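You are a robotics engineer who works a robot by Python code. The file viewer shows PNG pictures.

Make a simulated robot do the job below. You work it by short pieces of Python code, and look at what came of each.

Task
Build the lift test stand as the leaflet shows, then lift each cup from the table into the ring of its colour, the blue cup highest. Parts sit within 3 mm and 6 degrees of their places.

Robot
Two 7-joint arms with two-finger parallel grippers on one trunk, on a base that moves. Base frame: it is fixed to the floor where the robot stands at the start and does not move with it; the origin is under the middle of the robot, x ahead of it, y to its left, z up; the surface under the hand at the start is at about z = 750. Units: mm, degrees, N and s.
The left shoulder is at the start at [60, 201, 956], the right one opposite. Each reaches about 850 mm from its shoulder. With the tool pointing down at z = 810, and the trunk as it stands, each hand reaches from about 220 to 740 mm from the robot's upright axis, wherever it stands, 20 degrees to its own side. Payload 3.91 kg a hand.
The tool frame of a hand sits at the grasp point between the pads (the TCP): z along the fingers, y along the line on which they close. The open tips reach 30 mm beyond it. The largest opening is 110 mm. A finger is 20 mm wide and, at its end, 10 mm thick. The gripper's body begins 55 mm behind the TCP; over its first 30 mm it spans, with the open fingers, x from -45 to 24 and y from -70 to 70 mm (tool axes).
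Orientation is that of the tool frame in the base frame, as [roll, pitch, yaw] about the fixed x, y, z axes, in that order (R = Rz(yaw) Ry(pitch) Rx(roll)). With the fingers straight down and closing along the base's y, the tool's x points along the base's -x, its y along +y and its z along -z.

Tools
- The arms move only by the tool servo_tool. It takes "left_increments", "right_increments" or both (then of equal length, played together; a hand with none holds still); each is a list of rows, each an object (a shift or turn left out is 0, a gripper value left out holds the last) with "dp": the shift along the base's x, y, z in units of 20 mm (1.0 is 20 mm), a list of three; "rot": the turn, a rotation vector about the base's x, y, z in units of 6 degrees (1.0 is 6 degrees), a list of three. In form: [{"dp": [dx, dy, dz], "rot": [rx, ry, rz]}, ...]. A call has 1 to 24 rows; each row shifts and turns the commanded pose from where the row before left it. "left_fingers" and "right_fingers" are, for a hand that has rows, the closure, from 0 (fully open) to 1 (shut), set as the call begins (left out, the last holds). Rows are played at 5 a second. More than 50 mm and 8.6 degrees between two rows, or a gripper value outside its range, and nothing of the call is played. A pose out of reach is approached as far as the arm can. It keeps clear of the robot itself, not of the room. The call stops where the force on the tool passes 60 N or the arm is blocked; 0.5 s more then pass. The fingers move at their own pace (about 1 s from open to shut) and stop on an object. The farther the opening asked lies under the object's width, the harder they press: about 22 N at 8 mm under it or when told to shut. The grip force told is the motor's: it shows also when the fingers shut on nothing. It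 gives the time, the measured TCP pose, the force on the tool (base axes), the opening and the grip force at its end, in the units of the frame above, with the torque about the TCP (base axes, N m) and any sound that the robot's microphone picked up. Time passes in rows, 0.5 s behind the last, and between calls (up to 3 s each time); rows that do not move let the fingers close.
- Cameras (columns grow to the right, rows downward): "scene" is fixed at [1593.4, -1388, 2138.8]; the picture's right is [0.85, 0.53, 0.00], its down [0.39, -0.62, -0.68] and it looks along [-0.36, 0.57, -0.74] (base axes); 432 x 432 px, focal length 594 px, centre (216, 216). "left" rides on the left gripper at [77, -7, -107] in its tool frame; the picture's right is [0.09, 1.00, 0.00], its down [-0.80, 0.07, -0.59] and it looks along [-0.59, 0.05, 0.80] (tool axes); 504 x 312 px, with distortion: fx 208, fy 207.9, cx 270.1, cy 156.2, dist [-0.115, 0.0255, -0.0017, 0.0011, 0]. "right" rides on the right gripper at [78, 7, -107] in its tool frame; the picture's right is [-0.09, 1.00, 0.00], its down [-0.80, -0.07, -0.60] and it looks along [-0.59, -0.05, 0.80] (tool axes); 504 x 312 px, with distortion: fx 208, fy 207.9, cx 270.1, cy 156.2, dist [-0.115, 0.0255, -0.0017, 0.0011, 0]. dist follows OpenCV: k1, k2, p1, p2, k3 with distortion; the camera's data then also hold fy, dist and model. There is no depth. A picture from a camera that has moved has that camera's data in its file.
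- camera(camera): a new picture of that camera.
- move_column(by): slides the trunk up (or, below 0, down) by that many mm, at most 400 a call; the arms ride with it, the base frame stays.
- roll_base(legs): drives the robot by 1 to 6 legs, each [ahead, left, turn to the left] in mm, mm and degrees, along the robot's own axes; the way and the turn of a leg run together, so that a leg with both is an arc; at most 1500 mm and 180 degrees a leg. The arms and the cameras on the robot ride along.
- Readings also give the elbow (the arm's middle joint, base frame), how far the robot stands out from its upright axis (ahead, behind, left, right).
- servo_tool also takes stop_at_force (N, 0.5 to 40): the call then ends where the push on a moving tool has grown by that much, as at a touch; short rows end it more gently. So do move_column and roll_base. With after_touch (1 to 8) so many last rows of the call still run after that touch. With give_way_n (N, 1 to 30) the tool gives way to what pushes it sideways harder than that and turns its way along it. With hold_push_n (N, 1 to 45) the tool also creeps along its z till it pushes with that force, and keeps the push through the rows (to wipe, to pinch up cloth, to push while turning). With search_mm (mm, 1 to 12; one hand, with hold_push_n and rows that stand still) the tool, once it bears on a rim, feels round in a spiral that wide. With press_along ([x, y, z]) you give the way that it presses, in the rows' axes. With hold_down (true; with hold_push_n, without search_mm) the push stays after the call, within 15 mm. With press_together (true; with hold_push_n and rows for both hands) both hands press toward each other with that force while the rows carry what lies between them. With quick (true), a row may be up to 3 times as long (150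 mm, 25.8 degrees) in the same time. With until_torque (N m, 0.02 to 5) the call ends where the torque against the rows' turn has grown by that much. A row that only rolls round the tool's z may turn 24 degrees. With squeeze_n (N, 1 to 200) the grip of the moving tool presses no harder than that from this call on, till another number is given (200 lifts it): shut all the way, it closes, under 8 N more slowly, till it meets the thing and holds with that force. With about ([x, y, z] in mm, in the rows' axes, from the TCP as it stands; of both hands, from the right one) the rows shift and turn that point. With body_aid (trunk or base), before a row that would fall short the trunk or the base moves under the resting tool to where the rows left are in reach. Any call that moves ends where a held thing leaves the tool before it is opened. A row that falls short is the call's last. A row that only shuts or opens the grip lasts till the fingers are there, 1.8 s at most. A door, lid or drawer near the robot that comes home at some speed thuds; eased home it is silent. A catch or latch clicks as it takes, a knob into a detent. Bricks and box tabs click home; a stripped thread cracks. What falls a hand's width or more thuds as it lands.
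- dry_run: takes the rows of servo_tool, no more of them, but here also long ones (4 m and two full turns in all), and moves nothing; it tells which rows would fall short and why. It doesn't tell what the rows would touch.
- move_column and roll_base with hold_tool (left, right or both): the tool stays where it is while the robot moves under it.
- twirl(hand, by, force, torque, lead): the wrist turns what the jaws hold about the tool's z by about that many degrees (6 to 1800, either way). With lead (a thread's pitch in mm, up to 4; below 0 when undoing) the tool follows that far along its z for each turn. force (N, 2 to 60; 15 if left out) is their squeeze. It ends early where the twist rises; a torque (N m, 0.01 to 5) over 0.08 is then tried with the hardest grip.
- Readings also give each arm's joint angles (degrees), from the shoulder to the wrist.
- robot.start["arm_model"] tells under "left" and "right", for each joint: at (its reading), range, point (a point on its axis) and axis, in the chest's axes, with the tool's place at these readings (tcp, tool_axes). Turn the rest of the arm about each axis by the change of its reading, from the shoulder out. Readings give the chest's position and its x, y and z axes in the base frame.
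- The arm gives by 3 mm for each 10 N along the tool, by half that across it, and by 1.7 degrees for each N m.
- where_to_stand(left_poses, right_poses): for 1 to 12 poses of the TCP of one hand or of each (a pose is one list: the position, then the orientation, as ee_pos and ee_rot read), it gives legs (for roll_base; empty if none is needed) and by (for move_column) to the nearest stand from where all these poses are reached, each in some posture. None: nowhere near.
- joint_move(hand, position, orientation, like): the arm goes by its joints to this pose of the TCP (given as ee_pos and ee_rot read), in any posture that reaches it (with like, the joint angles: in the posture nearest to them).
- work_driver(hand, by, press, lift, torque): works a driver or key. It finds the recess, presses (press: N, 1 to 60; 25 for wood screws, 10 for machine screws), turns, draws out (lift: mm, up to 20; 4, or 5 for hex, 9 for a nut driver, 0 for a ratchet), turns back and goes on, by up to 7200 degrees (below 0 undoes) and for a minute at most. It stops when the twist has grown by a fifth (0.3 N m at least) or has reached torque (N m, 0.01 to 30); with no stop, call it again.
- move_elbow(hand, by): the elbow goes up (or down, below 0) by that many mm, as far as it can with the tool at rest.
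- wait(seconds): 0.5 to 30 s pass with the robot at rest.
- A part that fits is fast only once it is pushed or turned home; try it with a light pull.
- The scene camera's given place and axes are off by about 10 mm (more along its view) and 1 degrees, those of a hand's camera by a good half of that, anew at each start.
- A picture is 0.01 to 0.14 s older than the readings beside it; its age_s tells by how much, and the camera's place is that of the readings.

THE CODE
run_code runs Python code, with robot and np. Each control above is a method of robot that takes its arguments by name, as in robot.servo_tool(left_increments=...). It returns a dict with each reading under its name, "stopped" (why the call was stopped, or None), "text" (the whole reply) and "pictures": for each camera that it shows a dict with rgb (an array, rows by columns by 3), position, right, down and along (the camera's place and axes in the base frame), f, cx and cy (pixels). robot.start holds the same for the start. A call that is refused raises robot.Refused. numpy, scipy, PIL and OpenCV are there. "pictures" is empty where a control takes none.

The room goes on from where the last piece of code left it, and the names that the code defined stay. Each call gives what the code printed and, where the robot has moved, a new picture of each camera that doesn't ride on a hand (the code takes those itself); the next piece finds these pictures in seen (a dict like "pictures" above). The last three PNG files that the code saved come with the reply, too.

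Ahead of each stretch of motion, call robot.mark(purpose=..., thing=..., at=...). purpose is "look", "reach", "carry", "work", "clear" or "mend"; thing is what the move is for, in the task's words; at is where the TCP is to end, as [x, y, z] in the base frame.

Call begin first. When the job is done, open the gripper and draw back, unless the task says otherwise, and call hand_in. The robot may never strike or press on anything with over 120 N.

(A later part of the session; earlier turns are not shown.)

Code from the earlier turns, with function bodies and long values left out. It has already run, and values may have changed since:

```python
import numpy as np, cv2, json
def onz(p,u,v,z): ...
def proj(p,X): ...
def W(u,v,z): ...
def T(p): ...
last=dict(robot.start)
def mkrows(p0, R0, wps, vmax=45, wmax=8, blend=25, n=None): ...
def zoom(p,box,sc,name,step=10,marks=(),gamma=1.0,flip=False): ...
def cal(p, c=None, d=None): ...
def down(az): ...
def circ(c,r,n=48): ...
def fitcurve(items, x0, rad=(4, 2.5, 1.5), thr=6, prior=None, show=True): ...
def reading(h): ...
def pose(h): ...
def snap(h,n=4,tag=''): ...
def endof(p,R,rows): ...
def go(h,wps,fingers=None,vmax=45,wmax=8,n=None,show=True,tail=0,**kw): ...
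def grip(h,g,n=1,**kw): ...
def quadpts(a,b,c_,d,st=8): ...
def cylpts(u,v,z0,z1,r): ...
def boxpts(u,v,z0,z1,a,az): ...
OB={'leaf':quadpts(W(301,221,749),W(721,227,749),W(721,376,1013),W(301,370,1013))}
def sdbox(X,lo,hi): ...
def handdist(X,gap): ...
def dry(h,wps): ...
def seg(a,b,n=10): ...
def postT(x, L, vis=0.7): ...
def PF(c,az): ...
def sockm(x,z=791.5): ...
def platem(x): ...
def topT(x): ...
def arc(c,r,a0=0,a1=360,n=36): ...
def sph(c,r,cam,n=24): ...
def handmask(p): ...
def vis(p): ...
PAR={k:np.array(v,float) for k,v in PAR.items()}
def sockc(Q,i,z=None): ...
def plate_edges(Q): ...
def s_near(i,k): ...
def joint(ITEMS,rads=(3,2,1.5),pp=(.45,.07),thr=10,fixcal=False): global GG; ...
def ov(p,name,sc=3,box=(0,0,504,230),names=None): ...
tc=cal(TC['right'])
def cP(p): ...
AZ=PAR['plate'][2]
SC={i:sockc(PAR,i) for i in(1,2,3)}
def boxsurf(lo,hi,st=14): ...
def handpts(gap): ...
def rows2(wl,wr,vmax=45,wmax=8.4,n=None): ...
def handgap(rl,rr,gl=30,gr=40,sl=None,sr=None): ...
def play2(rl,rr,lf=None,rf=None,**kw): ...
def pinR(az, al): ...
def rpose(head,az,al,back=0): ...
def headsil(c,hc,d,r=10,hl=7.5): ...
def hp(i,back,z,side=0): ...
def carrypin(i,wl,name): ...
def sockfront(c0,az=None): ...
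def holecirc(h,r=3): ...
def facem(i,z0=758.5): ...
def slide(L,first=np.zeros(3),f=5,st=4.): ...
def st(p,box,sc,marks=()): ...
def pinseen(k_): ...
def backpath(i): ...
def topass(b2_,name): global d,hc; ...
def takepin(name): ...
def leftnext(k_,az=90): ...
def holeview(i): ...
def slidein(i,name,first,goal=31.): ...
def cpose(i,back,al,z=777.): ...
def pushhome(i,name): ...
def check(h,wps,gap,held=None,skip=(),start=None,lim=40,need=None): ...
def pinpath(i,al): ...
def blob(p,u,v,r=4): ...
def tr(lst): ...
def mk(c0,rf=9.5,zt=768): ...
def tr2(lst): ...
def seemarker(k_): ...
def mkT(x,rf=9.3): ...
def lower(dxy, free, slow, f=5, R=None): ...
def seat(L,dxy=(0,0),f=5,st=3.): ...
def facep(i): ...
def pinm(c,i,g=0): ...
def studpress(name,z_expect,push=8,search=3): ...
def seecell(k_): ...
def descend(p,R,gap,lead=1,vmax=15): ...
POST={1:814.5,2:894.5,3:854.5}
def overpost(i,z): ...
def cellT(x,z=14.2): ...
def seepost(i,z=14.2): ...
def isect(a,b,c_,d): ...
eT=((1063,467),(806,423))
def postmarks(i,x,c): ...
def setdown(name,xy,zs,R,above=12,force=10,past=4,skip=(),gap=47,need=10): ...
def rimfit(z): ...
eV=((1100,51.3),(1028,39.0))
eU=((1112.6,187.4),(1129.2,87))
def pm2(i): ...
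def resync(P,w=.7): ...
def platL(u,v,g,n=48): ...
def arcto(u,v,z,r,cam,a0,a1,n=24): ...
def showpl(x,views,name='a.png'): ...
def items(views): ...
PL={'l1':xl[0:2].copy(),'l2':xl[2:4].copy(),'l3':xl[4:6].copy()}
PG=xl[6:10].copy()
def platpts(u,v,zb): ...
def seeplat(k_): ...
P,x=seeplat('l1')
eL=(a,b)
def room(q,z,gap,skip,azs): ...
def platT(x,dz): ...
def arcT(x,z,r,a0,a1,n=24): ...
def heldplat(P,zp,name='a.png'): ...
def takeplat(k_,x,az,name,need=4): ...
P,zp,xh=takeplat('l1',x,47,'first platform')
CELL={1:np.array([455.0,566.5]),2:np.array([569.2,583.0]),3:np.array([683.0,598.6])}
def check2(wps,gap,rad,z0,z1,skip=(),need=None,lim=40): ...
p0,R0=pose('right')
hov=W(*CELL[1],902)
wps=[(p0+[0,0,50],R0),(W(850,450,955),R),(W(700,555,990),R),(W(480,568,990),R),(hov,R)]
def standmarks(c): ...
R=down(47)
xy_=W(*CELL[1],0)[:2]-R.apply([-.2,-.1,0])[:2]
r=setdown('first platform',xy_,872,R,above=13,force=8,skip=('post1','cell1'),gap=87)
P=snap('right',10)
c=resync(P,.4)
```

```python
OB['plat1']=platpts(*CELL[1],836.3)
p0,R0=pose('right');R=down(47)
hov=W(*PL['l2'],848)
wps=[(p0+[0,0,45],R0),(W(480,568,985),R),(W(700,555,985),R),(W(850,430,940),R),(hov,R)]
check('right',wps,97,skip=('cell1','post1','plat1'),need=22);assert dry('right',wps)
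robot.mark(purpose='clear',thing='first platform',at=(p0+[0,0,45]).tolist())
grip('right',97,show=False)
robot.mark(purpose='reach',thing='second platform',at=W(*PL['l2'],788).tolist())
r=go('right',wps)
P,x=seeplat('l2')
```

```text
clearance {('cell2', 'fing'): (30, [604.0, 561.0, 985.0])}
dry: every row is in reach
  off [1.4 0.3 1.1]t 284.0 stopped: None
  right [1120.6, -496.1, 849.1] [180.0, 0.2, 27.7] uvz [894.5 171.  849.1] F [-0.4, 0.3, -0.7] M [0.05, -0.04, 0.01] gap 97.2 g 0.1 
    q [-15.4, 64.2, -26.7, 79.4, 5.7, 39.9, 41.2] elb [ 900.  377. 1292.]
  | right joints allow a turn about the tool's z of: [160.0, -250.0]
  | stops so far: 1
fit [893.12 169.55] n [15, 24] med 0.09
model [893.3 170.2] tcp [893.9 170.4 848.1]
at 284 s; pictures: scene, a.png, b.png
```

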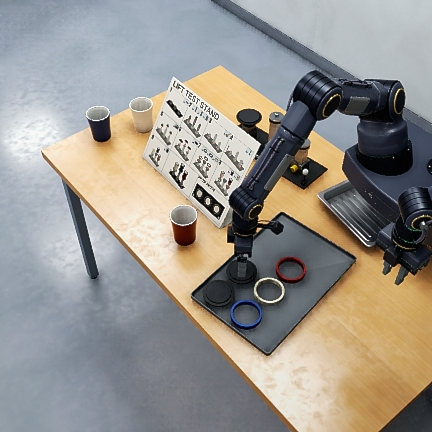

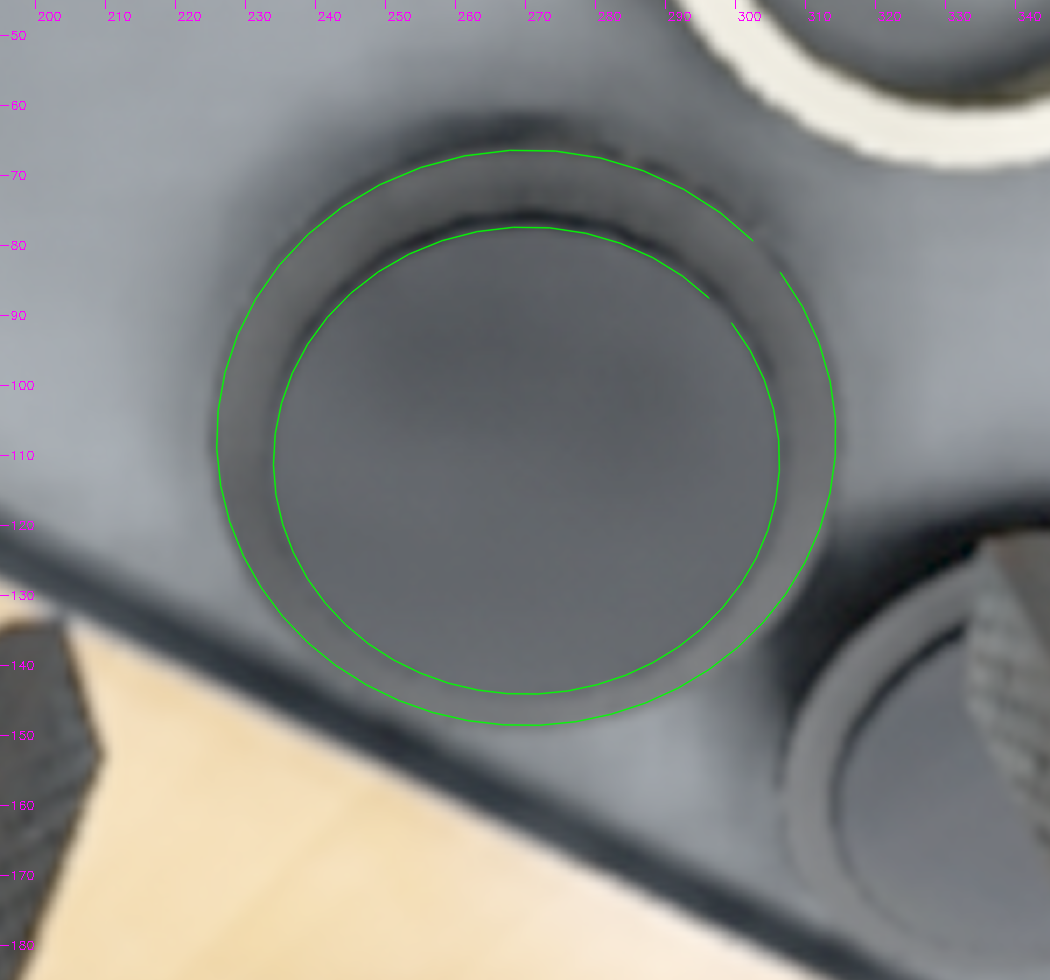

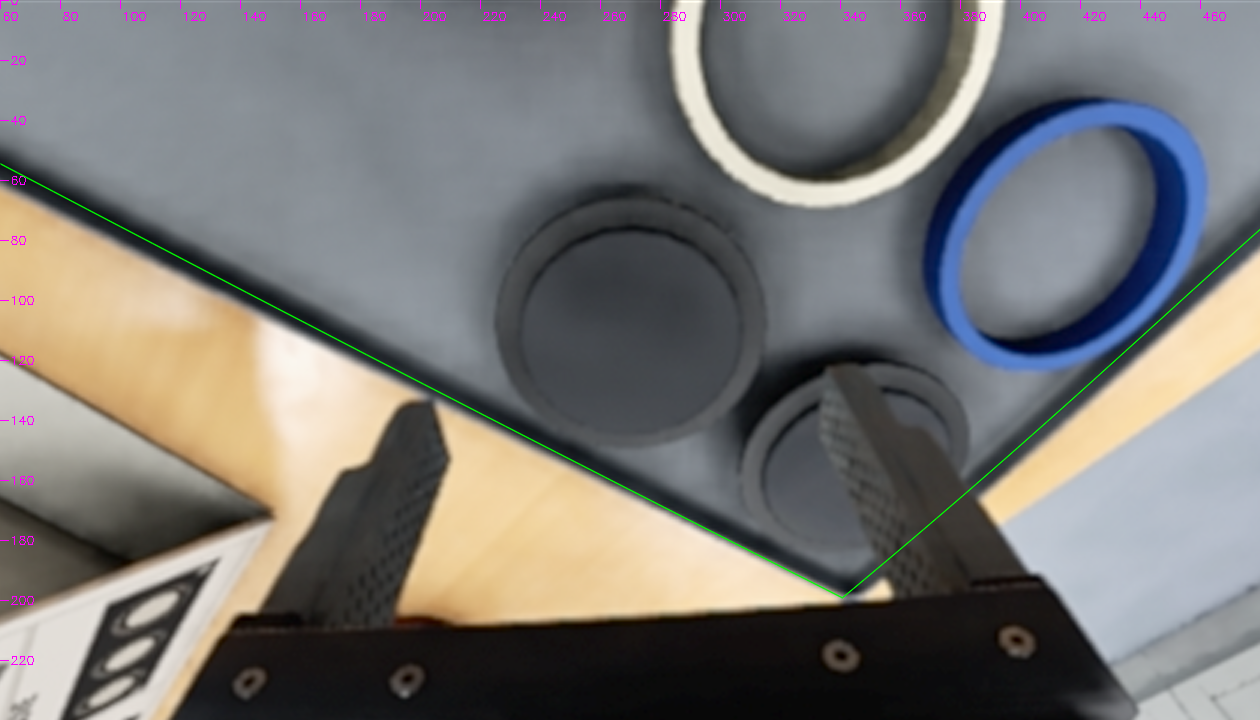

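```python
P,zp,xh=takeplat('l2',x,47,'second platform')
p0,R0=pose('right');R=down(47)
zs=POST[3]+21.8+zp-752
hov=W(*CELL[3],zs+30)
wps=[(p0+[0,0,50],R0),(W(830,460,950),R),(W(720,570,965),R),(hov,R)]
check2(wps,87,44,17,36,skip=('tray','l3','rr','rw','rb','cell3'),need=22);dry('right',wps+[(W(*CELL[3],zs-4),R)])
```

```text
clearance {('tray', 'fing'): (11, [893.0, 170.0, 788.0]), ('l3', 'fing'): (11, [893.0, 170.0, 788.0]), ('rw', 'fing'): (28, [893.0, 170.0, 803.0]), ('rb', 'fing'): (34, [893.0, 170.0, 788.0])}
dry: every row is in reach
  off [ 1.2  1.5 -1.1]t 285.6 stopped: None
  right [1120.0, -495.5, 787.4] [180.0, 0.2, 27.7] uvz [893.7 171.3 787.4] F [-0.7, -0.5, 0.4] M [-0.03, -0.01, 0.01] gap 97.2 g 0.1 
    q [-11.8, 71.9, -25.2, 75.9, 6.5, 35.1, 40.7] elb [ 900.  352. 1248.]
  | right joints allow a turn about the tool's z of: [160.0, -250.0]
  | stops so far: 1
  off [ 0.7  0.9 -0.4]t 286.9 stopped: None
  right [1119.8, -495.7, 787.8] [-179.9, 0.1, 27.7] uvz [893.6 171.1 787.8] F [-0.2, -0.2, 0.0] M [0.03, 0.0, 0.0] gap 86.9 g 22.1 
    q [-11.9, 71.9, -25.3, 75.7, 6.4, 35.4, 40.7] elb [ 900.  352. 1248.]
  | right joints allow a turn about the tool's z of: [160.0, -250.0]
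  | stops so far: 1
[893.70728088 170.34464461 788.06109503]
fit [-0.36 -0.49 34.76] n [24] med 0.19
clearance {}
held {}
dry: every row is in reach
at 287 s; pictures: scene, a.png
```

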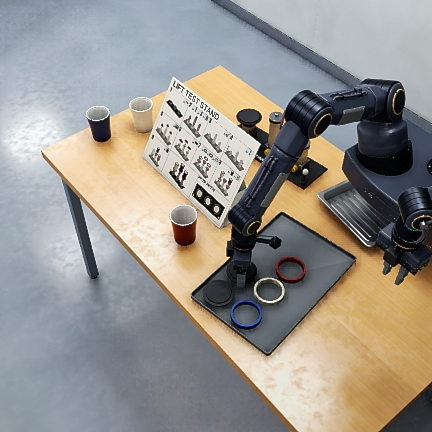

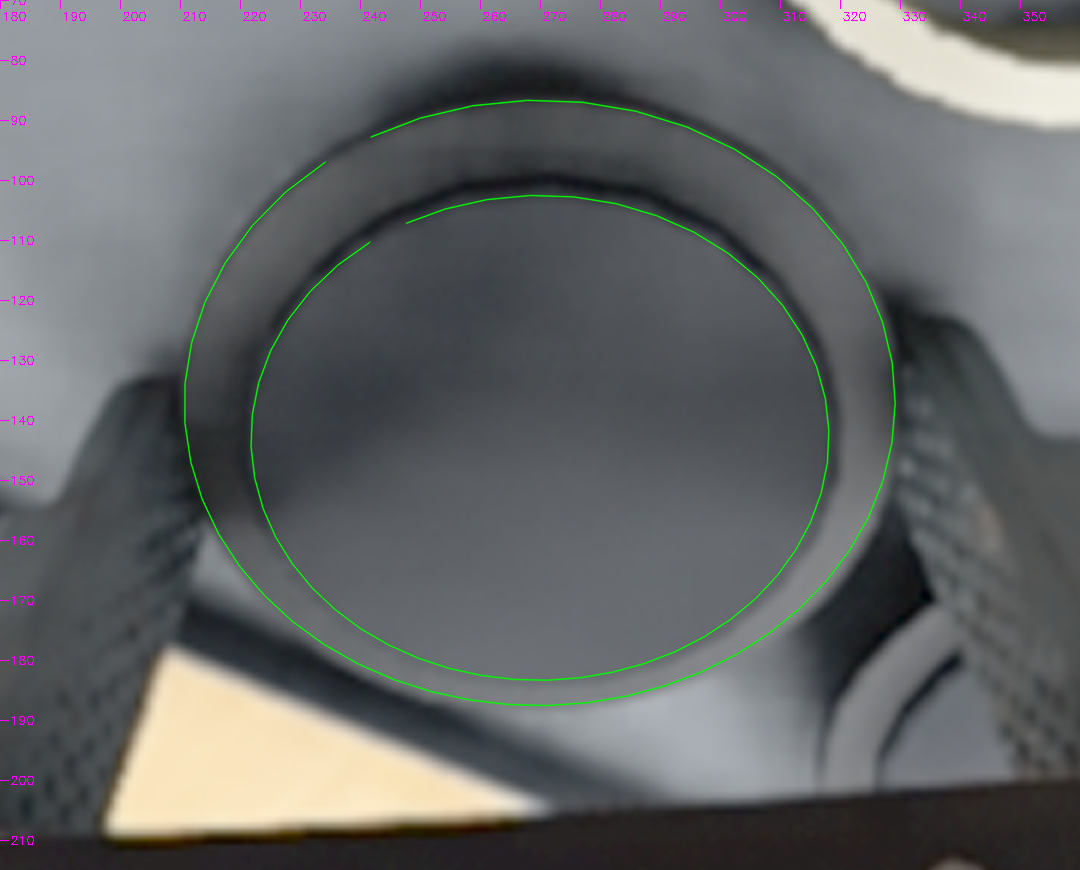

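```python
robot.mark(purpose='carry',thing='second platform',at=W(*CELL[3],zs).tolist())
r=go('right',wps,vmax=40)
P=snap('right',10);c=resync(P,.5);print(T(pose('right')[0]),T(P['raw'][0]))
xh2=heldplat(P,zp)
zoom(P,(140,0,440,200),4,'b.png',gamma=.6,step=20,marks=standmarks(c)[2:])
```

```text
off [-1.   1.2 -0.3]t 290.7 stopped: None
  right [1061.8, -21.4, 942.1] [179.9, -0.3, 27.7] uvz [681.7 599.4 942.1] F [0.2, -0.3, -0.9] M [0.0, 0.0, 0.0] gap 86.9 g 22.4 
    q [-28.4, -20.6, -87.0, 143.0, -60.8, 34.8, 31.8] elb [ 714.  774. 1406.]
  | right joints allow a turn about the tool's z of: [170.0, -220.0]
  | stops so far: 1
[681.79584051 598.64742221 942.21530232] [681.46185426 598.4878401  942.20006388]
fit [-0.73 -0.15 34.88] n [21] med 0.2
at 291 s; pictures: scene, a.png, b.png
```

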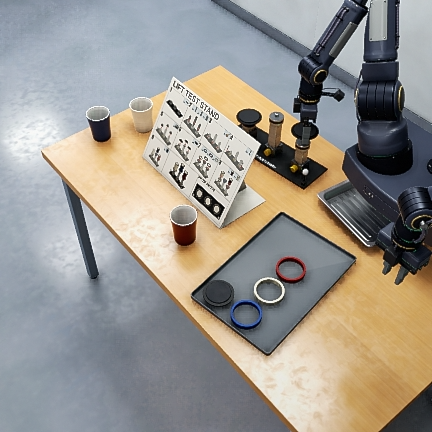

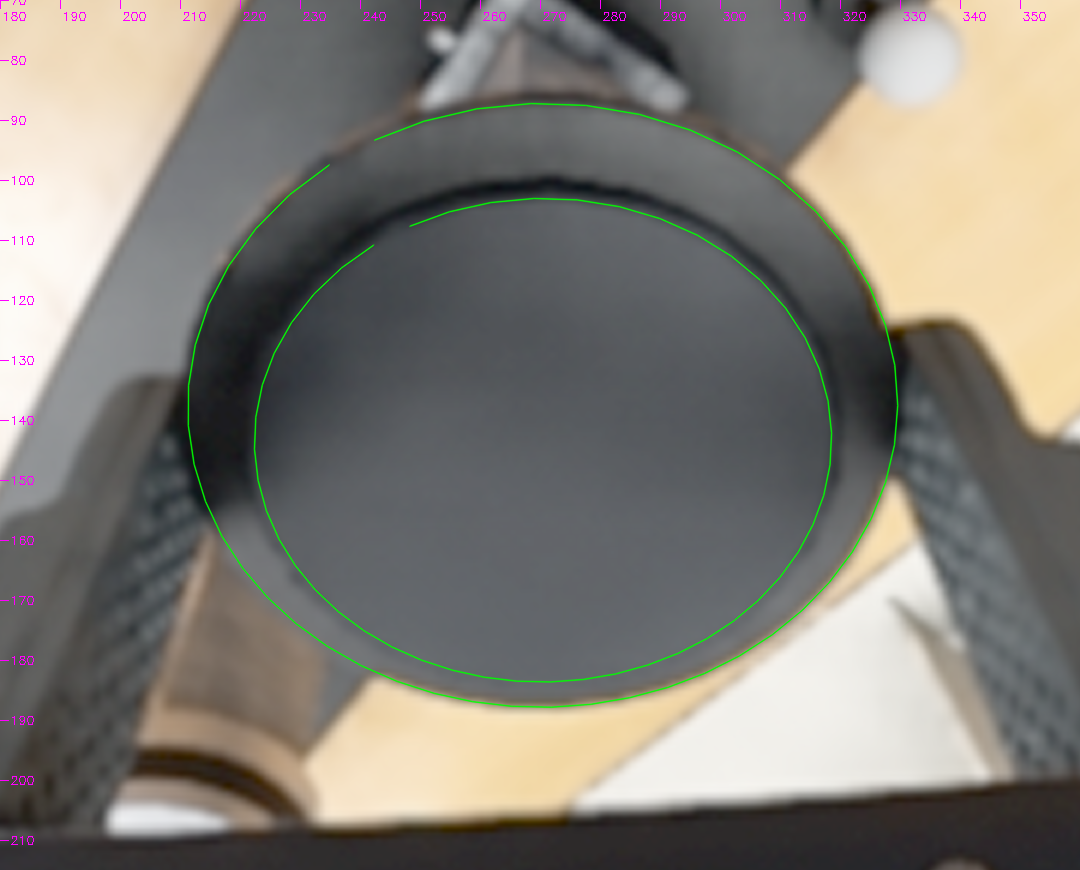

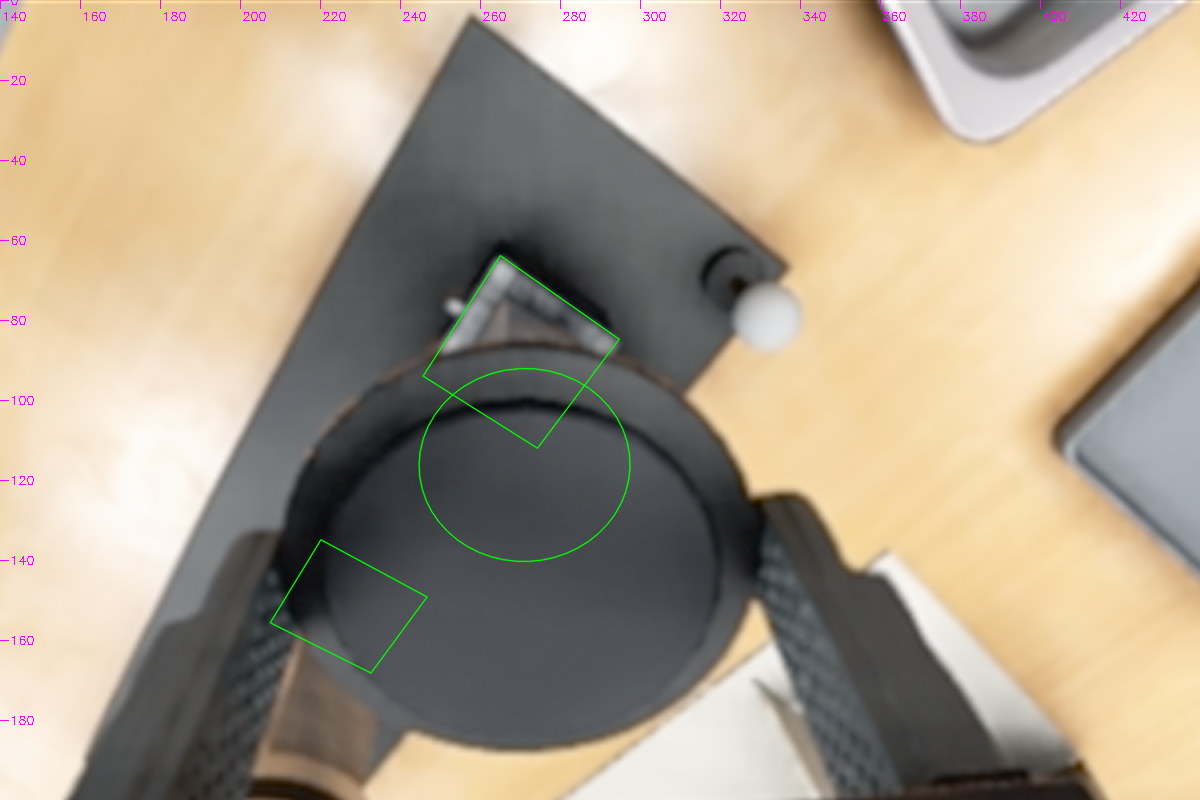

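```python
R=down(47)
xy_=W(*CELL[3],0)[:2]-R.apply([-.4,-.2,0])[:2]
r=setdown('second platform',xy_,zs,R,above=13,force=8,skip=('post3','cell3'),gap=87)
P=snap('right',10);c=resync(P,.4);print(T(pose('right')[0]));xh3=heldplat(P,zp)
```

```text
clearance {}
  off [1.1 1.9 0.4]t 291.7 stopped: None
  right [1064.3, -20.6, 925.8] [179.8, 0.2, 27.2] uvz [683.8 600.9 925.8] F [-0.4, 0.3, -0.9] M [0.0, -0.01, 0.0] gap 86.9 g 22.1 
    q [-39.7, -20.1, -100.4, 143.8, -68.2, 30.3, 38.7] elb [ 697.  759. 1402.]
  | right joints allow a turn about the tool's z of: [160.0, -220.0]
  | stops so far: 1
  off [-0.1  0.1  2.9]t 293.4 stopped: stopped in row 5 (right hand): the force on the tool changed by as much as was asked; the commanded pose now lies on the row's line, as far along as the tool got
  right [1063.1, -22.4, 911.3] [179.8, 0.2, 27.2] uvz [683.3 598.9 911.3] F [0.4, -0.1, -1.6] M [-0.02, -0.01, -0.01] gap 86.9 g 21.8 
    q [-47.5, -23.1, -108.6, 143.5, -76.2, 30.5, 45.6] elb [ 681.  762. 1386.]
  | right joints allow a turn about the tool's z of: [140.0, -220.0]
  | stops so far: 1
  | stopped in row 5 (right hand): the force on the tool changed by as much as was asked; the commanded pose now lies on the row's line, as far along as the tool got
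z 911.3 expected 912.3610950344355
[683.69845147 598.61696593 911.57744175]
fit [-0.8  -0.19 34.93] n [22] med 0.08
at 293 s; pictures: scene, a.png
```

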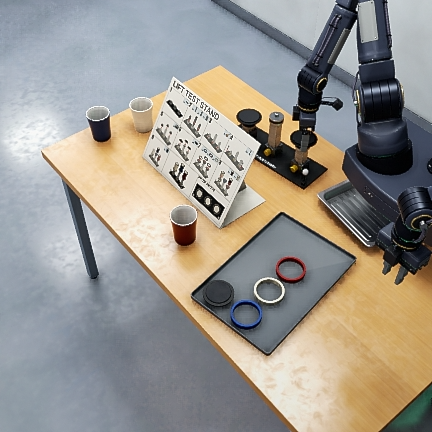

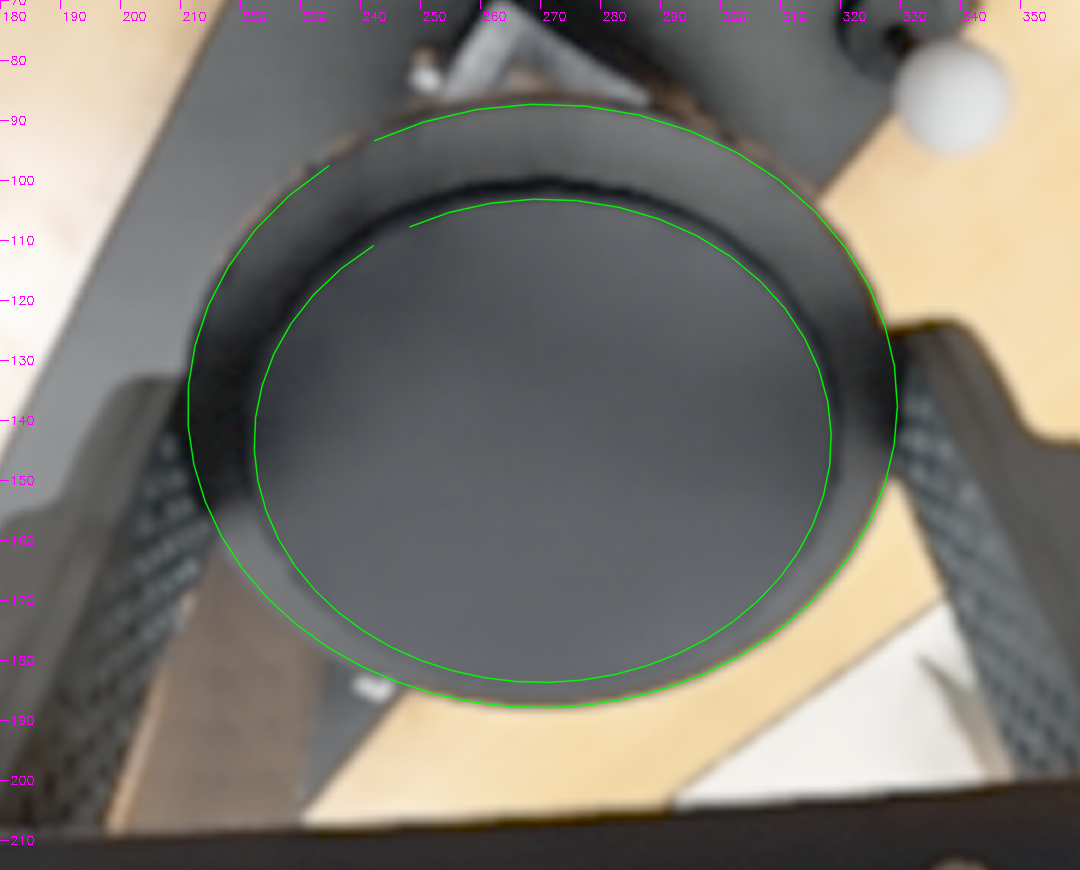

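```python
OB['plat3']=platpts(*CELL[3],876.3)
p0,R0=pose('right');R=down(57)
hov=W(*PL['l3'],848)
wps=[(p0+[0,0,50],R0),(W(830,450,950),down(51)),(hov,R)]
check('right',wps,97,skip=('cell3','post3','plat3'),need=22);assert dry('right',wps)
robot.mark(purpose='clear',thing='second platform',at=(p0+[0,0,50]).tolist())
grip('right',97,show=False)
robot.mark(purpose='reach',thing='third platform',at=W(*PL['l3'],788).tolist())
r=go('right',wps)
P,x=seeplat('l3')
```

```text
clearance {}
dry: every row is in reach
  off [ 0.2 -1.4 -1.7]t 298.0 stopped: None
  right [1102.8, -596.2, 846.3] [-179.6, -0.2, 37.5] uvz [910.9  70.6 846.3] F [0.6, 0.4, 0.4] M [-0.01, 0.0, -0.01] gap 97.1 g 0.0 
    q [-9.5, 78.2, -23.8, 44.5, 3.6, 60.1, 35.1] elb [ 900.  342. 1212.]
  | right joints allow a turn about the tool's z of: [150.0, -220.0]
  | stops so far: 1
fit [910.76  71.35] n [17, 24] med 0.1
model [910.2  71.9] tcp [910.7  71.  847.7]
at 298 s; pictures: scene, a.png, b.png
```

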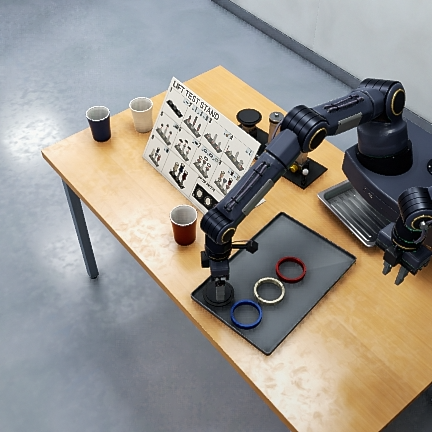

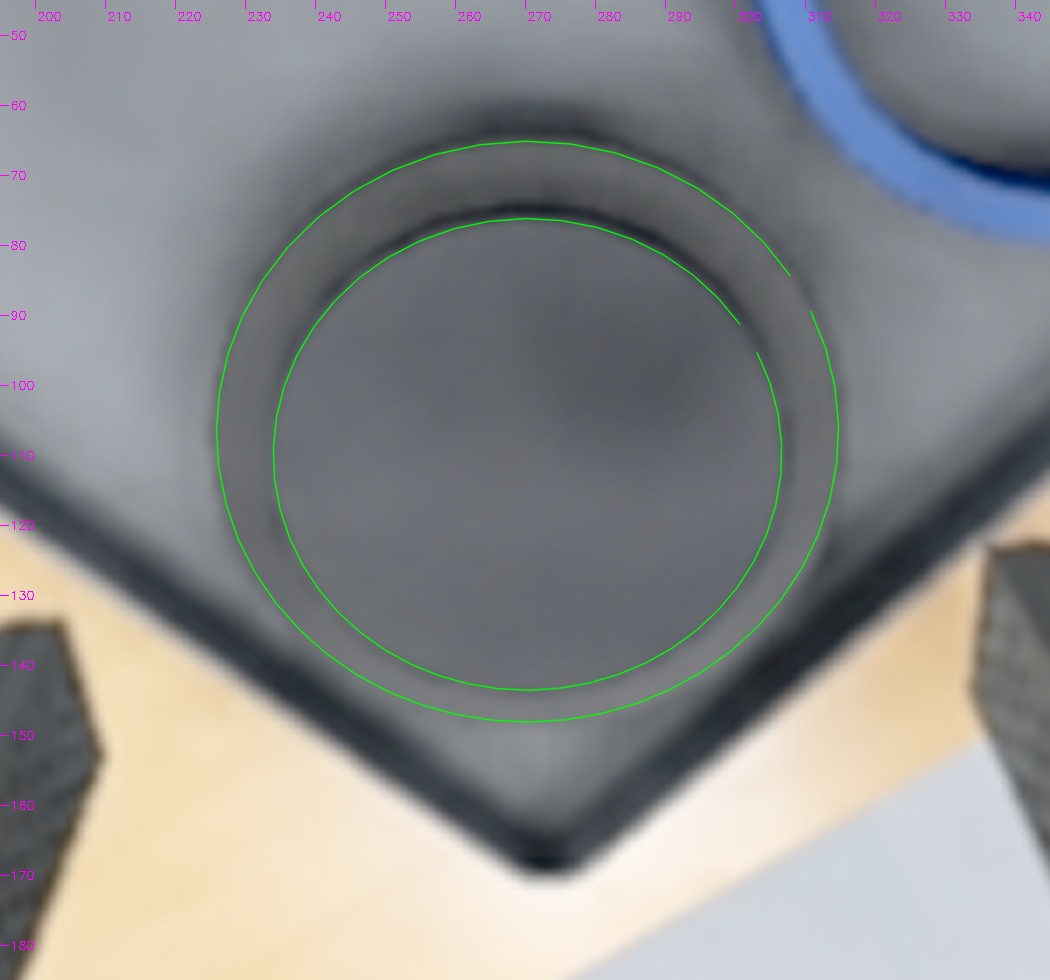

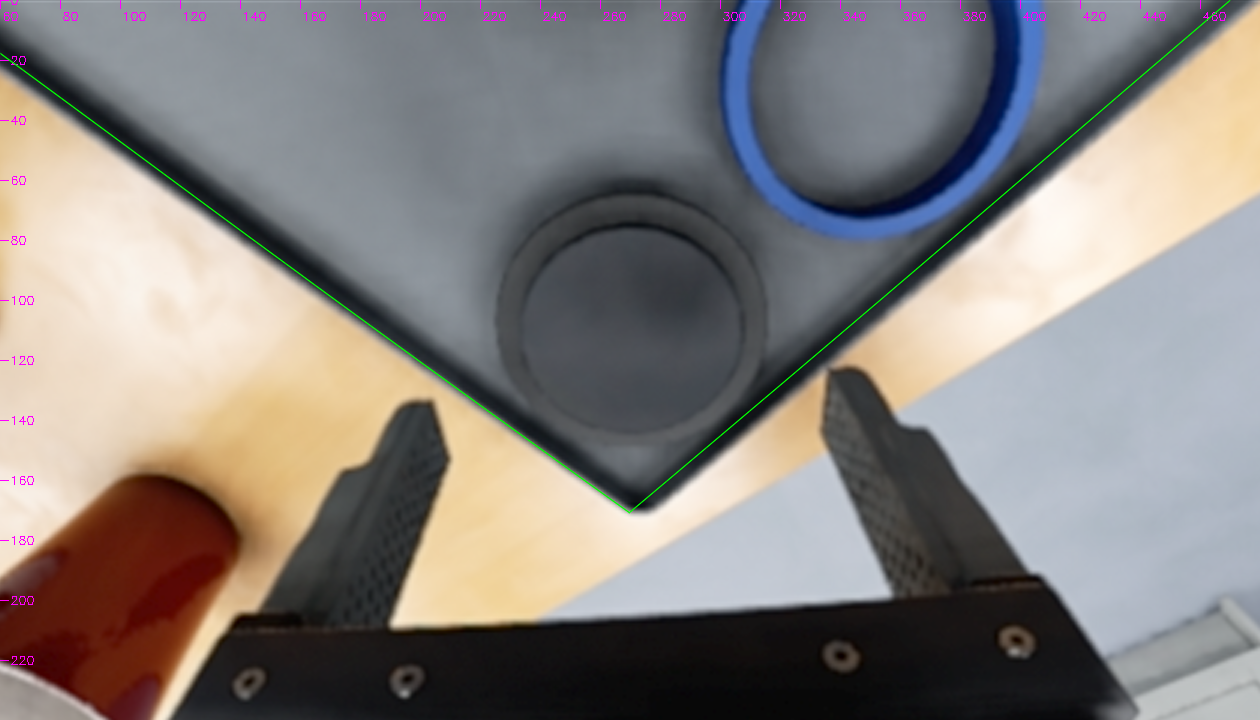

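```python
c=cal(P);P52=P
o1=[T(onz(c,*q,764))[:2] for q in((195,119.5),(264,167))];o2=[T(onz(c,*q,764))[:2] for q in((282,167),(345,113.5))]
f1=[T(onz(c,*q,752))[:2] for q in((195,108),(264,158))];f2=[T(onz(c,*q,752))[:2] for q in((280,157),(345,101))]
def dl(L,q): d=L[1]-L[0];return abs(d[0]*(q-L[0])[1]-d[1]*(q-L[0])[0])/np.linalg.norm(d)
print([round(dl(L,x),1) for L in(o1,f1,o2,f2)], 'model',dl(np.array(eL),x),dl(np.array(eV),x))
eL=(o1[0]+[3.9,.7],o1[1]+[3.9,.7]);eV=(o2[0]+[-.7,3.9],np.array([1100,51.3]))
TR=[isect(*eL,*eV),isect(*eV,*eU),isect(*eU,*eT),isect(*eT,*eL)];print(np.round(TR))
OB['tray']=np.concatenate([seg(W(*TR[i],z),W(*TR[(i+1)%4],z),200) for i in range(4) for z in(756,764)])
room(x,788.5,97,('l3',),range(50,62,2))
```

```text
[np.float64(58.3), np.float64(54.8), np.float64(58.0), np.float64(53.1)] model 56.979929945817645 51.625459393456275
[[ 867.    8.]
 [1134.   58.]
 [1066.  468.]
 [ 792.  421.]]
50 {'tray': 2.6}
52 {'tray': 3.6}
54 {'tray': 4.8}
56 {'rb': 19.0, 'tray': 5.6}
58 {'rb': 17.1, 'tray': 4.4}
60 {'rb': 15.2, 'tray': 3.3}
at 298 s; pictures: none, as the robot has not moved
```

```python
P,zp,xh=takeplat('l3',x,55.5,'third platform')
assert 85<last['right_finger_gap']<89 and np.abs(xh[:2]).max()<2
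p0,R0=pose('right');R=down(50)
zs=POST[2]+21.8+zp-752.4
hov=W(*CELL[2],zs+30)
wps=[(p0+[0,0,50],R0),(W(840,440,960),R),(W(720,555,995),R),(W(610,578,995),R),(hov,R)]
check2(wps,87,44,17,36,skip=('tray','rr','rw','rb','cell2'),need=22);assert dry('right',wps+[(W(*CELL[2],zs-4),R)])
robot.mark(purpose='carry',thing='third platform',at=W(*CELL[2],zs).tolist())
r=go('right',wps,vmax=40)
P=snap('right',10);c=resync(P,.6);print(T(pose('right')[0]),T(P['raw'][0]))
xh2=heldplat(P,zp)
zoom(P,(140,0,440,200),4,'b.png',gamma=.6,step=20,marks=standmarks(c)[2:]+[proj(c,L) for L in platL(*CELL[3],PG+[124.3,0,124.3,0])])
```

```text
clearance {('tray', 'fing'): (6, [911.0, 71.0, 788.0]), ('rb', 'fing'): (19, [911.0, 71.0, 793.0])}
dry: every row is in reach
  off [ 0.2  0.8 -0.3]t 299.5 stopped: None
  right [1103.1, -594.7, 788.2] [179.9, -0.2, 36.5] uvz [910.6  72.1 788.2] F [-0.7, -0.5, 0.3] M [-0.02, 0.01, 0.0] gap 97.1 g 0.1 
    q [-6.5, 85.3, -23.3, 39.9, 4.0, 56.7, 35.9] elb [ 904.  335. 1166.]
  | right joints allow a turn about the tool's z of: [150.0, -220.0]
  | stops so far: 1
  off [1.  0.5 0.1]t 300.7 stopped: None
  right [1104.0, -594.8, 788.5] [-179.9, 0.3, 36.4] uvz [911.5  72.3 788.5] F [0.5, -0.6, 0.2] M [0.01, -0.01, 0.01] gap 86.3 g 22.0 
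    q [-6.8, 85.3, -23.5, 40.3, 3.9, 56.2, 36.1] elb [ 904.  333. 1168.]
  | right joints allow a turn about the tool's z of: [150.0, -220.0]
  | stops so far: 1
[911.25603756  71.41143915 787.4159725 ]
fit [-0.21 -0.45 34.73] n [24] med 0.17
clearance {}
held {}
dry: every row is in reach
  off [1.8 2.1 2. ]t 306.1 stopped: None
  right [952.0, 2.5, 983.3] [179.8, 0.0, 30.6] uvz [570.2 585.5 983.3] F [0.9, -0.2, -1.5] M [-0.03, -0.02, -0.01] gap 86.3 g 21.6 
    q [-34.1, -33.2, -85.1, 120.2, -55.4, 57.4, 14.2] elb [ 677.  824. 1357.]
  | right joints allow a turn about the tool's z of: [190.0, -200.0]
  | stops so far: 1
[569.82203131 584.06863287 982.64870745] [569.68033901 583.50086876 982.39542701]
fit [-0.51 -0.26 34.98] n [22] med 0.19
at 306 s; pictures: scene, a.png, b.png
```

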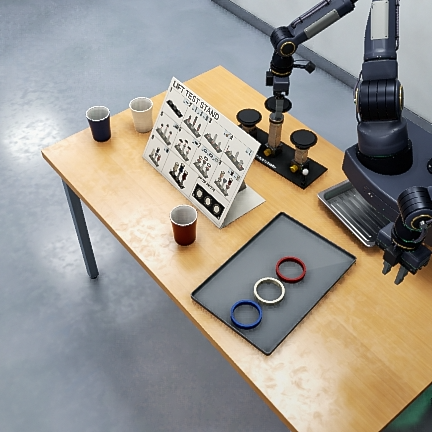

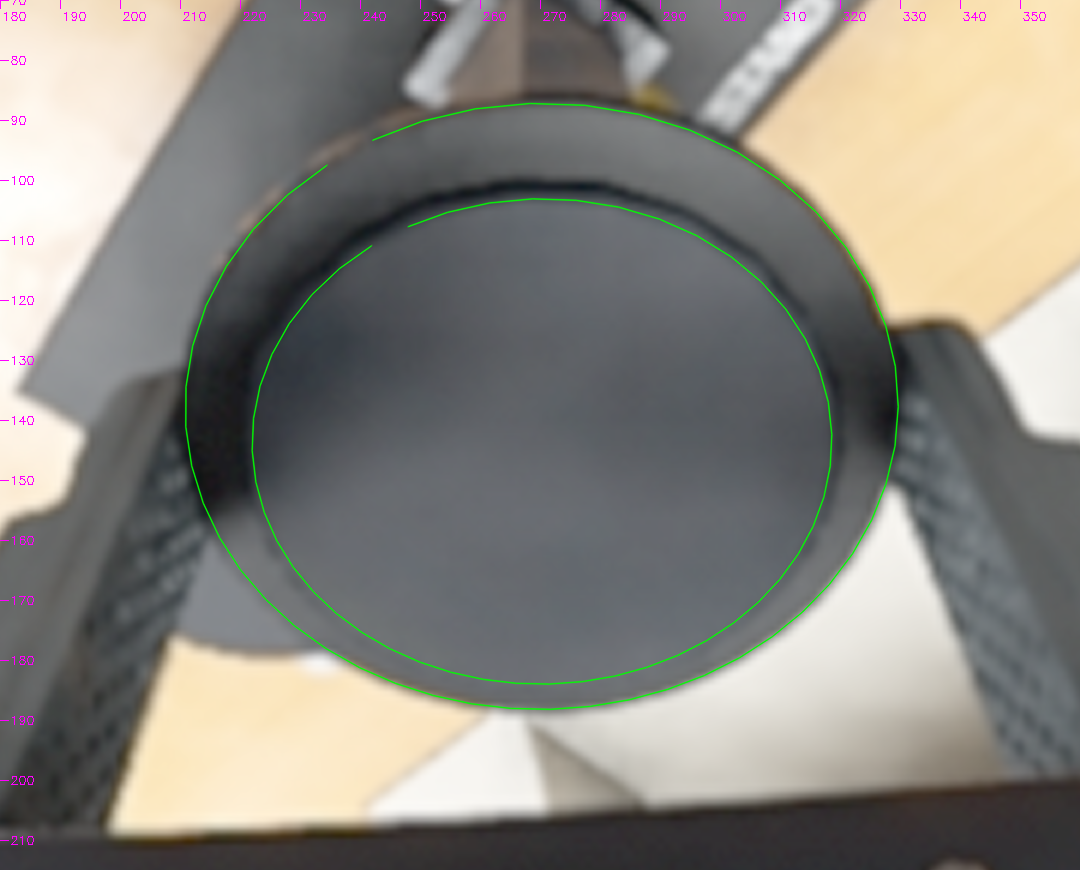

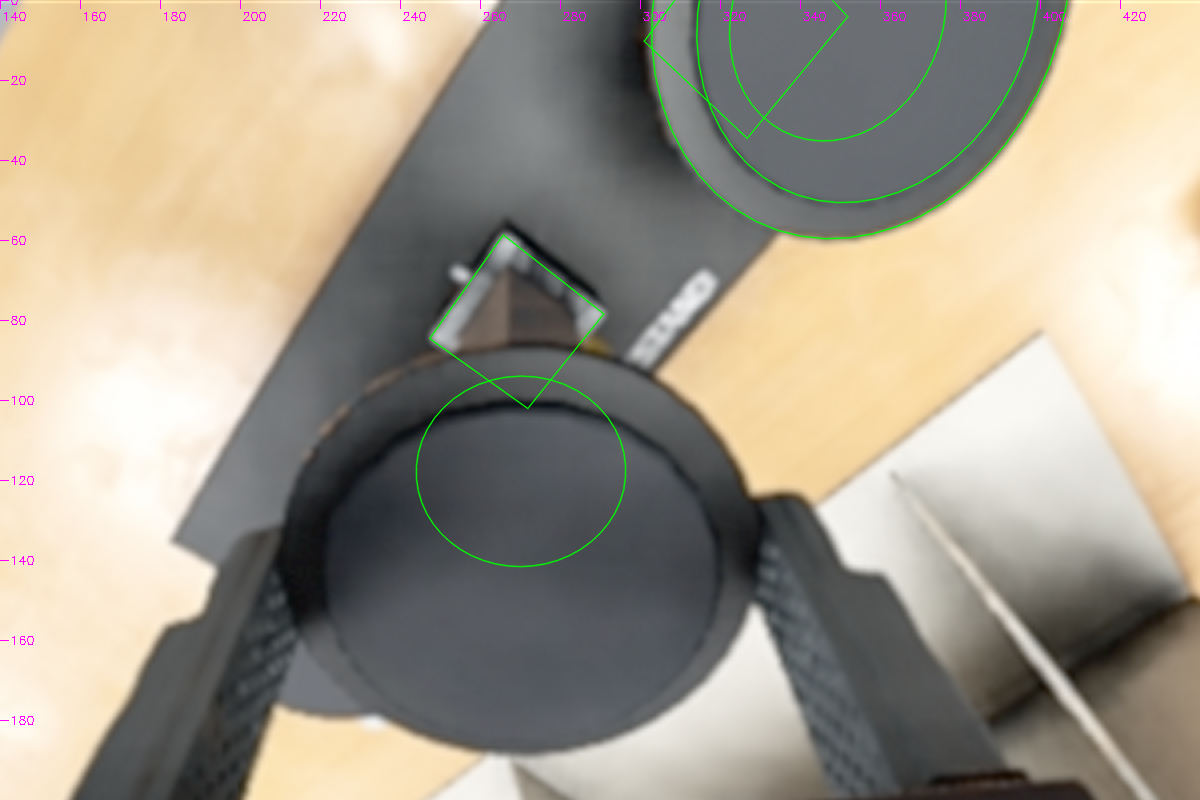

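```python
R=down(50)
xy_=W(*CELL[2],0)[:2]-R.apply([-.3,-.3,0])[:2]
r=setdown('third platform',xy_,zs,R,above=13,force=8,skip=('post2','cell2'),gap=87)
P=snap('right',10);c=resync(P,.4);print(T(pose('right')[0]));xh3=heldplat(P,zp)
```

```text
clearance {}
  off [-1.6 -0.6 -0.2]t 306.9 stopped: None
  right [949.0, -0.3, 964.1] [-179.7, -0.2, 30.6] uvz [568.3 581.9 964.1] F [0.4, 0.0, -0.9] M [-0.02, -0.02, 0.0] gap 86.3 g 21.8 
    q [-39.0, -33.6, -91.3, 120.8, -58.7, 54.6, 16.9] elb [ 670.  814. 1350.]
  | right joints allow a turn about the tool's z of: [190.0, -200.0]
  | stops so far: 1
  off [ 0.4 -0.1  3.2]t 308.6 stopped: stopped in row 5 (right hand): the force on the tool changed by as much as was asked; the commanded pose now lies on the row's line, as far along as the tool got
  right [951.0, 0.2, 950.5] [-179.7, -0.2, 30.6] uvz [570.  583.  950.5] F [0.8, -0.4, -0.2] M [-0.01, 0.02, 0.01] gap 86.3 g 22.1 
    q [-41.3, -34.4, -94.6, 121.2, -60.8, 53.0, 18.2] elb [ 666.  814. 1348.]
  | right joints allow a turn about the tool's z of: [180.0, -200.0]
  | stops so far: 1
  | stopped in row 5 (right hand): the force on the tool changed by as much as was asked; the commanded pose now lies on the row's line, as far along as the tool got
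z 950.5 expected 951.315972496253
[570.17797572 583.02995775 950.3472152 ]
fit [-0.37  0.   34.7 ] n [19] med 0.19
at 309 s; pictures: scene, a.png
```

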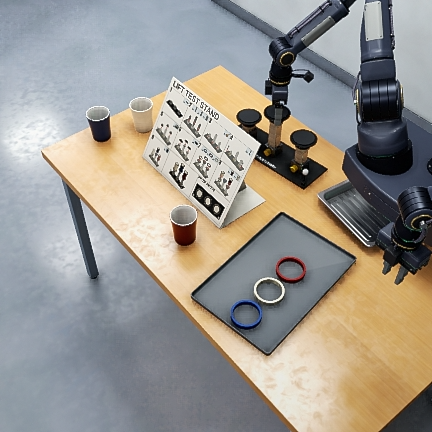

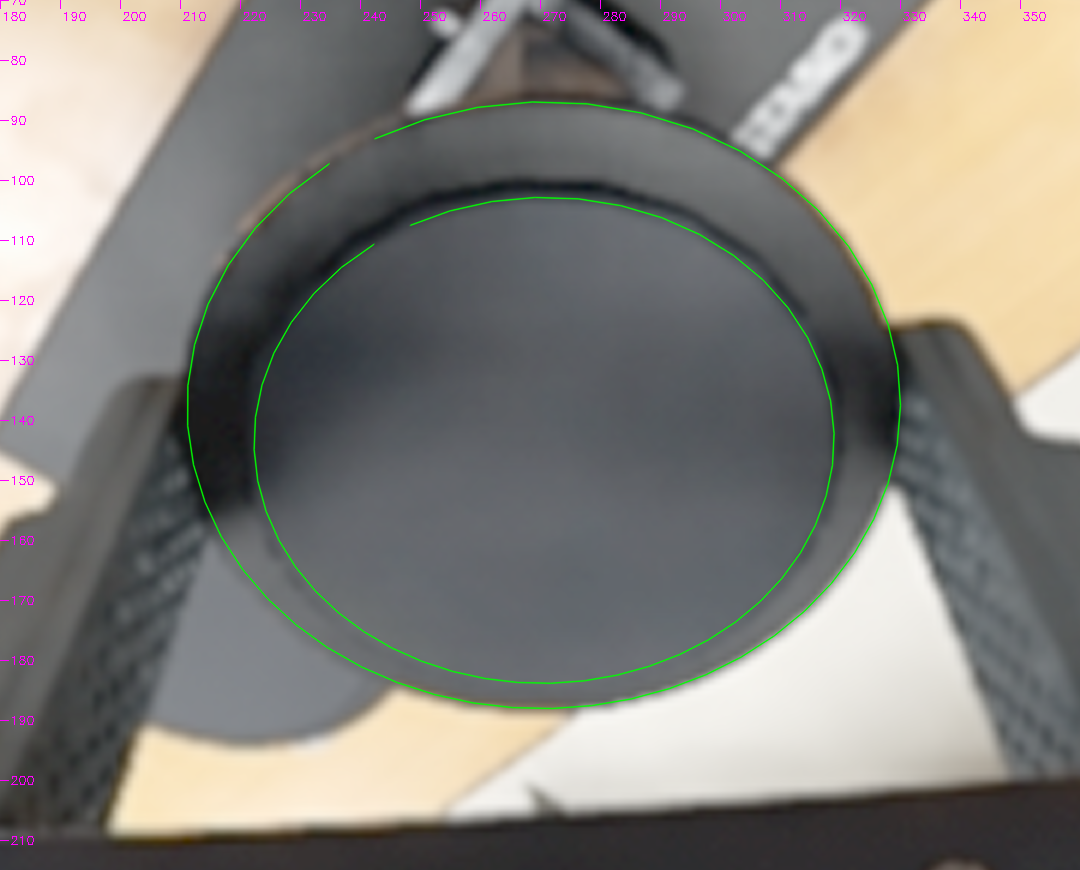

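```python
OB['plat2']=platpts(*CELL[2],916.3)
p0,R0=pose('right');R=down(52)
hov=W(*PAR['rw'],848)
wps=[(p0+[0,0,45],R0),(W(720,555,990),R),(W(880,430,940),R),(hov,R)]
check('right',wps,96,skip=('cell2','post2','plat2'),need=22);assert dry('right',wps)
robot.mark(purpose='clear',thing='third platform',at=(p0+[0,0,45]).tolist())
grip('right',96,show=False)
robot.mark(purpose='reach',thing='white ring',at=W(*PAR['rw'],788).tolist())
r=go('right',wps)
RCH={'rw':(.33,.33,.33),'rr':(1,-.5,-.5),'rb':(-.6,-.2,.8)}
def seering(k_):
    P=snap('right',10);c=resync(P,.4);m=vis(P);q=PAR[k_]
    it=[(P,c,(lambda x:[arcto(x[0],x[1],768.4,x[2],c,70,290,40)]),1,RCH[k_],m),(P,c,(lambda x:[arcto(x[0],x[1],768.4,x[3],c,-80,80,30)]),-1,RCH[k_],m)]
    x=fitcurve(it,[*q,42.2,36.5],rad=(2.5,1.5,1.2),thr=5,prior=[9,9,.2,.2])
    zoom(P,(195,45,345,185),7,'a.png',gamma=.6,marks=[proj(c,circ(W(x[0],x[1],z),r_)) for z,r_ in((768.4,x[2]),(768.4,x[3]),(752,x[3]))])
    print('model',q.round(1),'tcp',T(pose('right')[0]).round(1));return P,x
P,x=seering('rw')
```

```text
clearance {}
dry: every row is in reach
  off [0.6 0.5 0.8]t 313.8 stopped: None
  right [1218.4, -511.8, 848.8] [179.9, 0.1, 32.8] uvz [992.  188.6 848.8] F [-0.4, -0.7, 0.1] M [-0.01, -0.01, -0.01] gap 96.5 g 0.0 
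    q [-25.4, 67.3, -24.8, 80.5, 5.2, 39.3, 47.7] elb [ 956.  389. 1292.]
  | right joints allow a turn about the tool's z of: [160.0, -260.0]
  | stops so far: 1
fit [992.17 187.47  42.49  36.05] n [40, 30] med 0.07
model [991.5 187.9] tcp [990.8 187.4 847.7]
at 314 s; pictures: scene, a.png
```

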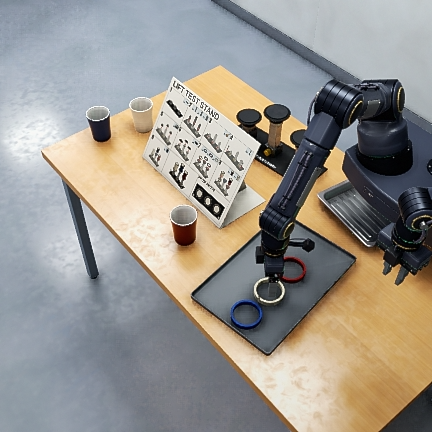

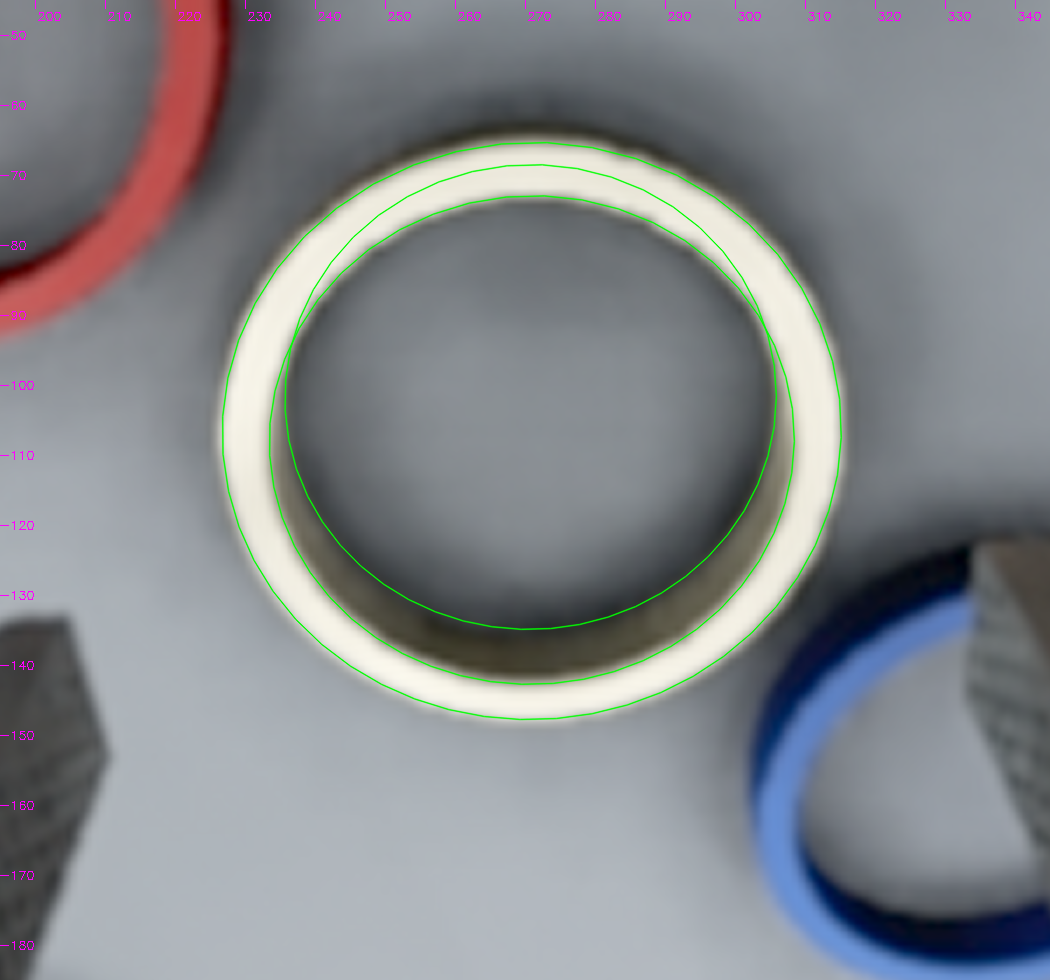

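```python
def heldring(P,zp,k_,name='a.png',extra=[]):
    z=zp-768.4
    it=[(P,tc,(lambda x:[arcT(x,z,x[2],115,245,24)]),1,RCH[k_],None),(P,tc,(lambda x:[arcT(x,z,x[2],-65,65,24)]),1,RCH[k_],None),(P,tc,(lambda x:[arcT(x,z,x[3],0,350,48)]),-1,RCH[k_],None)]
    xh=fitcurve(it,[0,0,42.4,36.1],rad=(2.5,1.5,1.2),thr=5,prior=[5,5,.3,.3])
    zoom(P,(180,70,360,215),6,name,gamma=.6,marks=[proj(tc,circ([xh[0],xh[1],zz],r_,48)) for zz,r_ in((z,xh[2]),(z,xh[3]))]+extra);return xh
def takering(k_,x,az,name,need=4):
    R=down(az);tgt=W(x[0],x[1],787.5)
    check('right',[(tgt,R)],96,skip=(k_,),need=need);assert dry('right',[(tgt,R)])
    robot.mark(purpose='reach',thing=name,at=tgt.tolist())
    r=go('right',[(tgt,R)],vmax=16)
    assert not r['stopped'] and np.linalg.norm(reading('right')[0]-tgt)<3.5
    r=grip('right',0)
    P=snap('right',10);resync(P,.4);zp=pose('right')[0][2];print(T(pose('right')[0]))
    OB.pop(k_,None)
    return P,zp,heldring(P,zp,k_)
P,zp,xh=takering('rw',x,52,'white ring')
```

```text
clearance {('rr', 'fing'): (17, [992.0, 187.0, 792.0]), ('rb', 'fing'): (17, [992.0, 187.0, 788.0])}
dry: every row is in reach
  off [0.4 0.  0.6]t 315.3 stopped: None
  right [1218.6, -512.9, 788.1] [179.9, 0.1, 32.8] uvz [992.5 187.6 788.1] F [-0.5, -0.7, -0.1] M [0.01, -0.03, 0.01] gap 96.5 g 0.1 
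    q [-22.2, 75.2, -23.6, 76.9, 5.9, 34.5, 47.4] elb [ 962.  368. 1249.]
  | right joints allow a turn about the tool's z of: [160.0, -260.0]
  | stops so far: 1
  off [0.3 0.  1. ]t 316.6 stopped: None
  right [1218.6, -512.9, 788.6] [180.0, 0.1, 32.8] uvz [992.5 187.6 788.6] F [0.3, -0.3, 1.9] M [-0.1, -0.01, 0.02] gap 83.4 g 21.9 
    q [-22.2, 75.2, -23.6, 76.8, 5.9, 34.6, 47.4] elb [ 962.  366. 1251.]
  | right joints allow a turn about the tool's z of: [160.0, -260.0]
  | stops so far: 1
[991.74160781 187.15018807 787.4456361 ]
fit [-0.39 -0.29 42.45 36.21] n [24, 24, 48] med 0.18
at 317 s; pictures: scene, a.png
```

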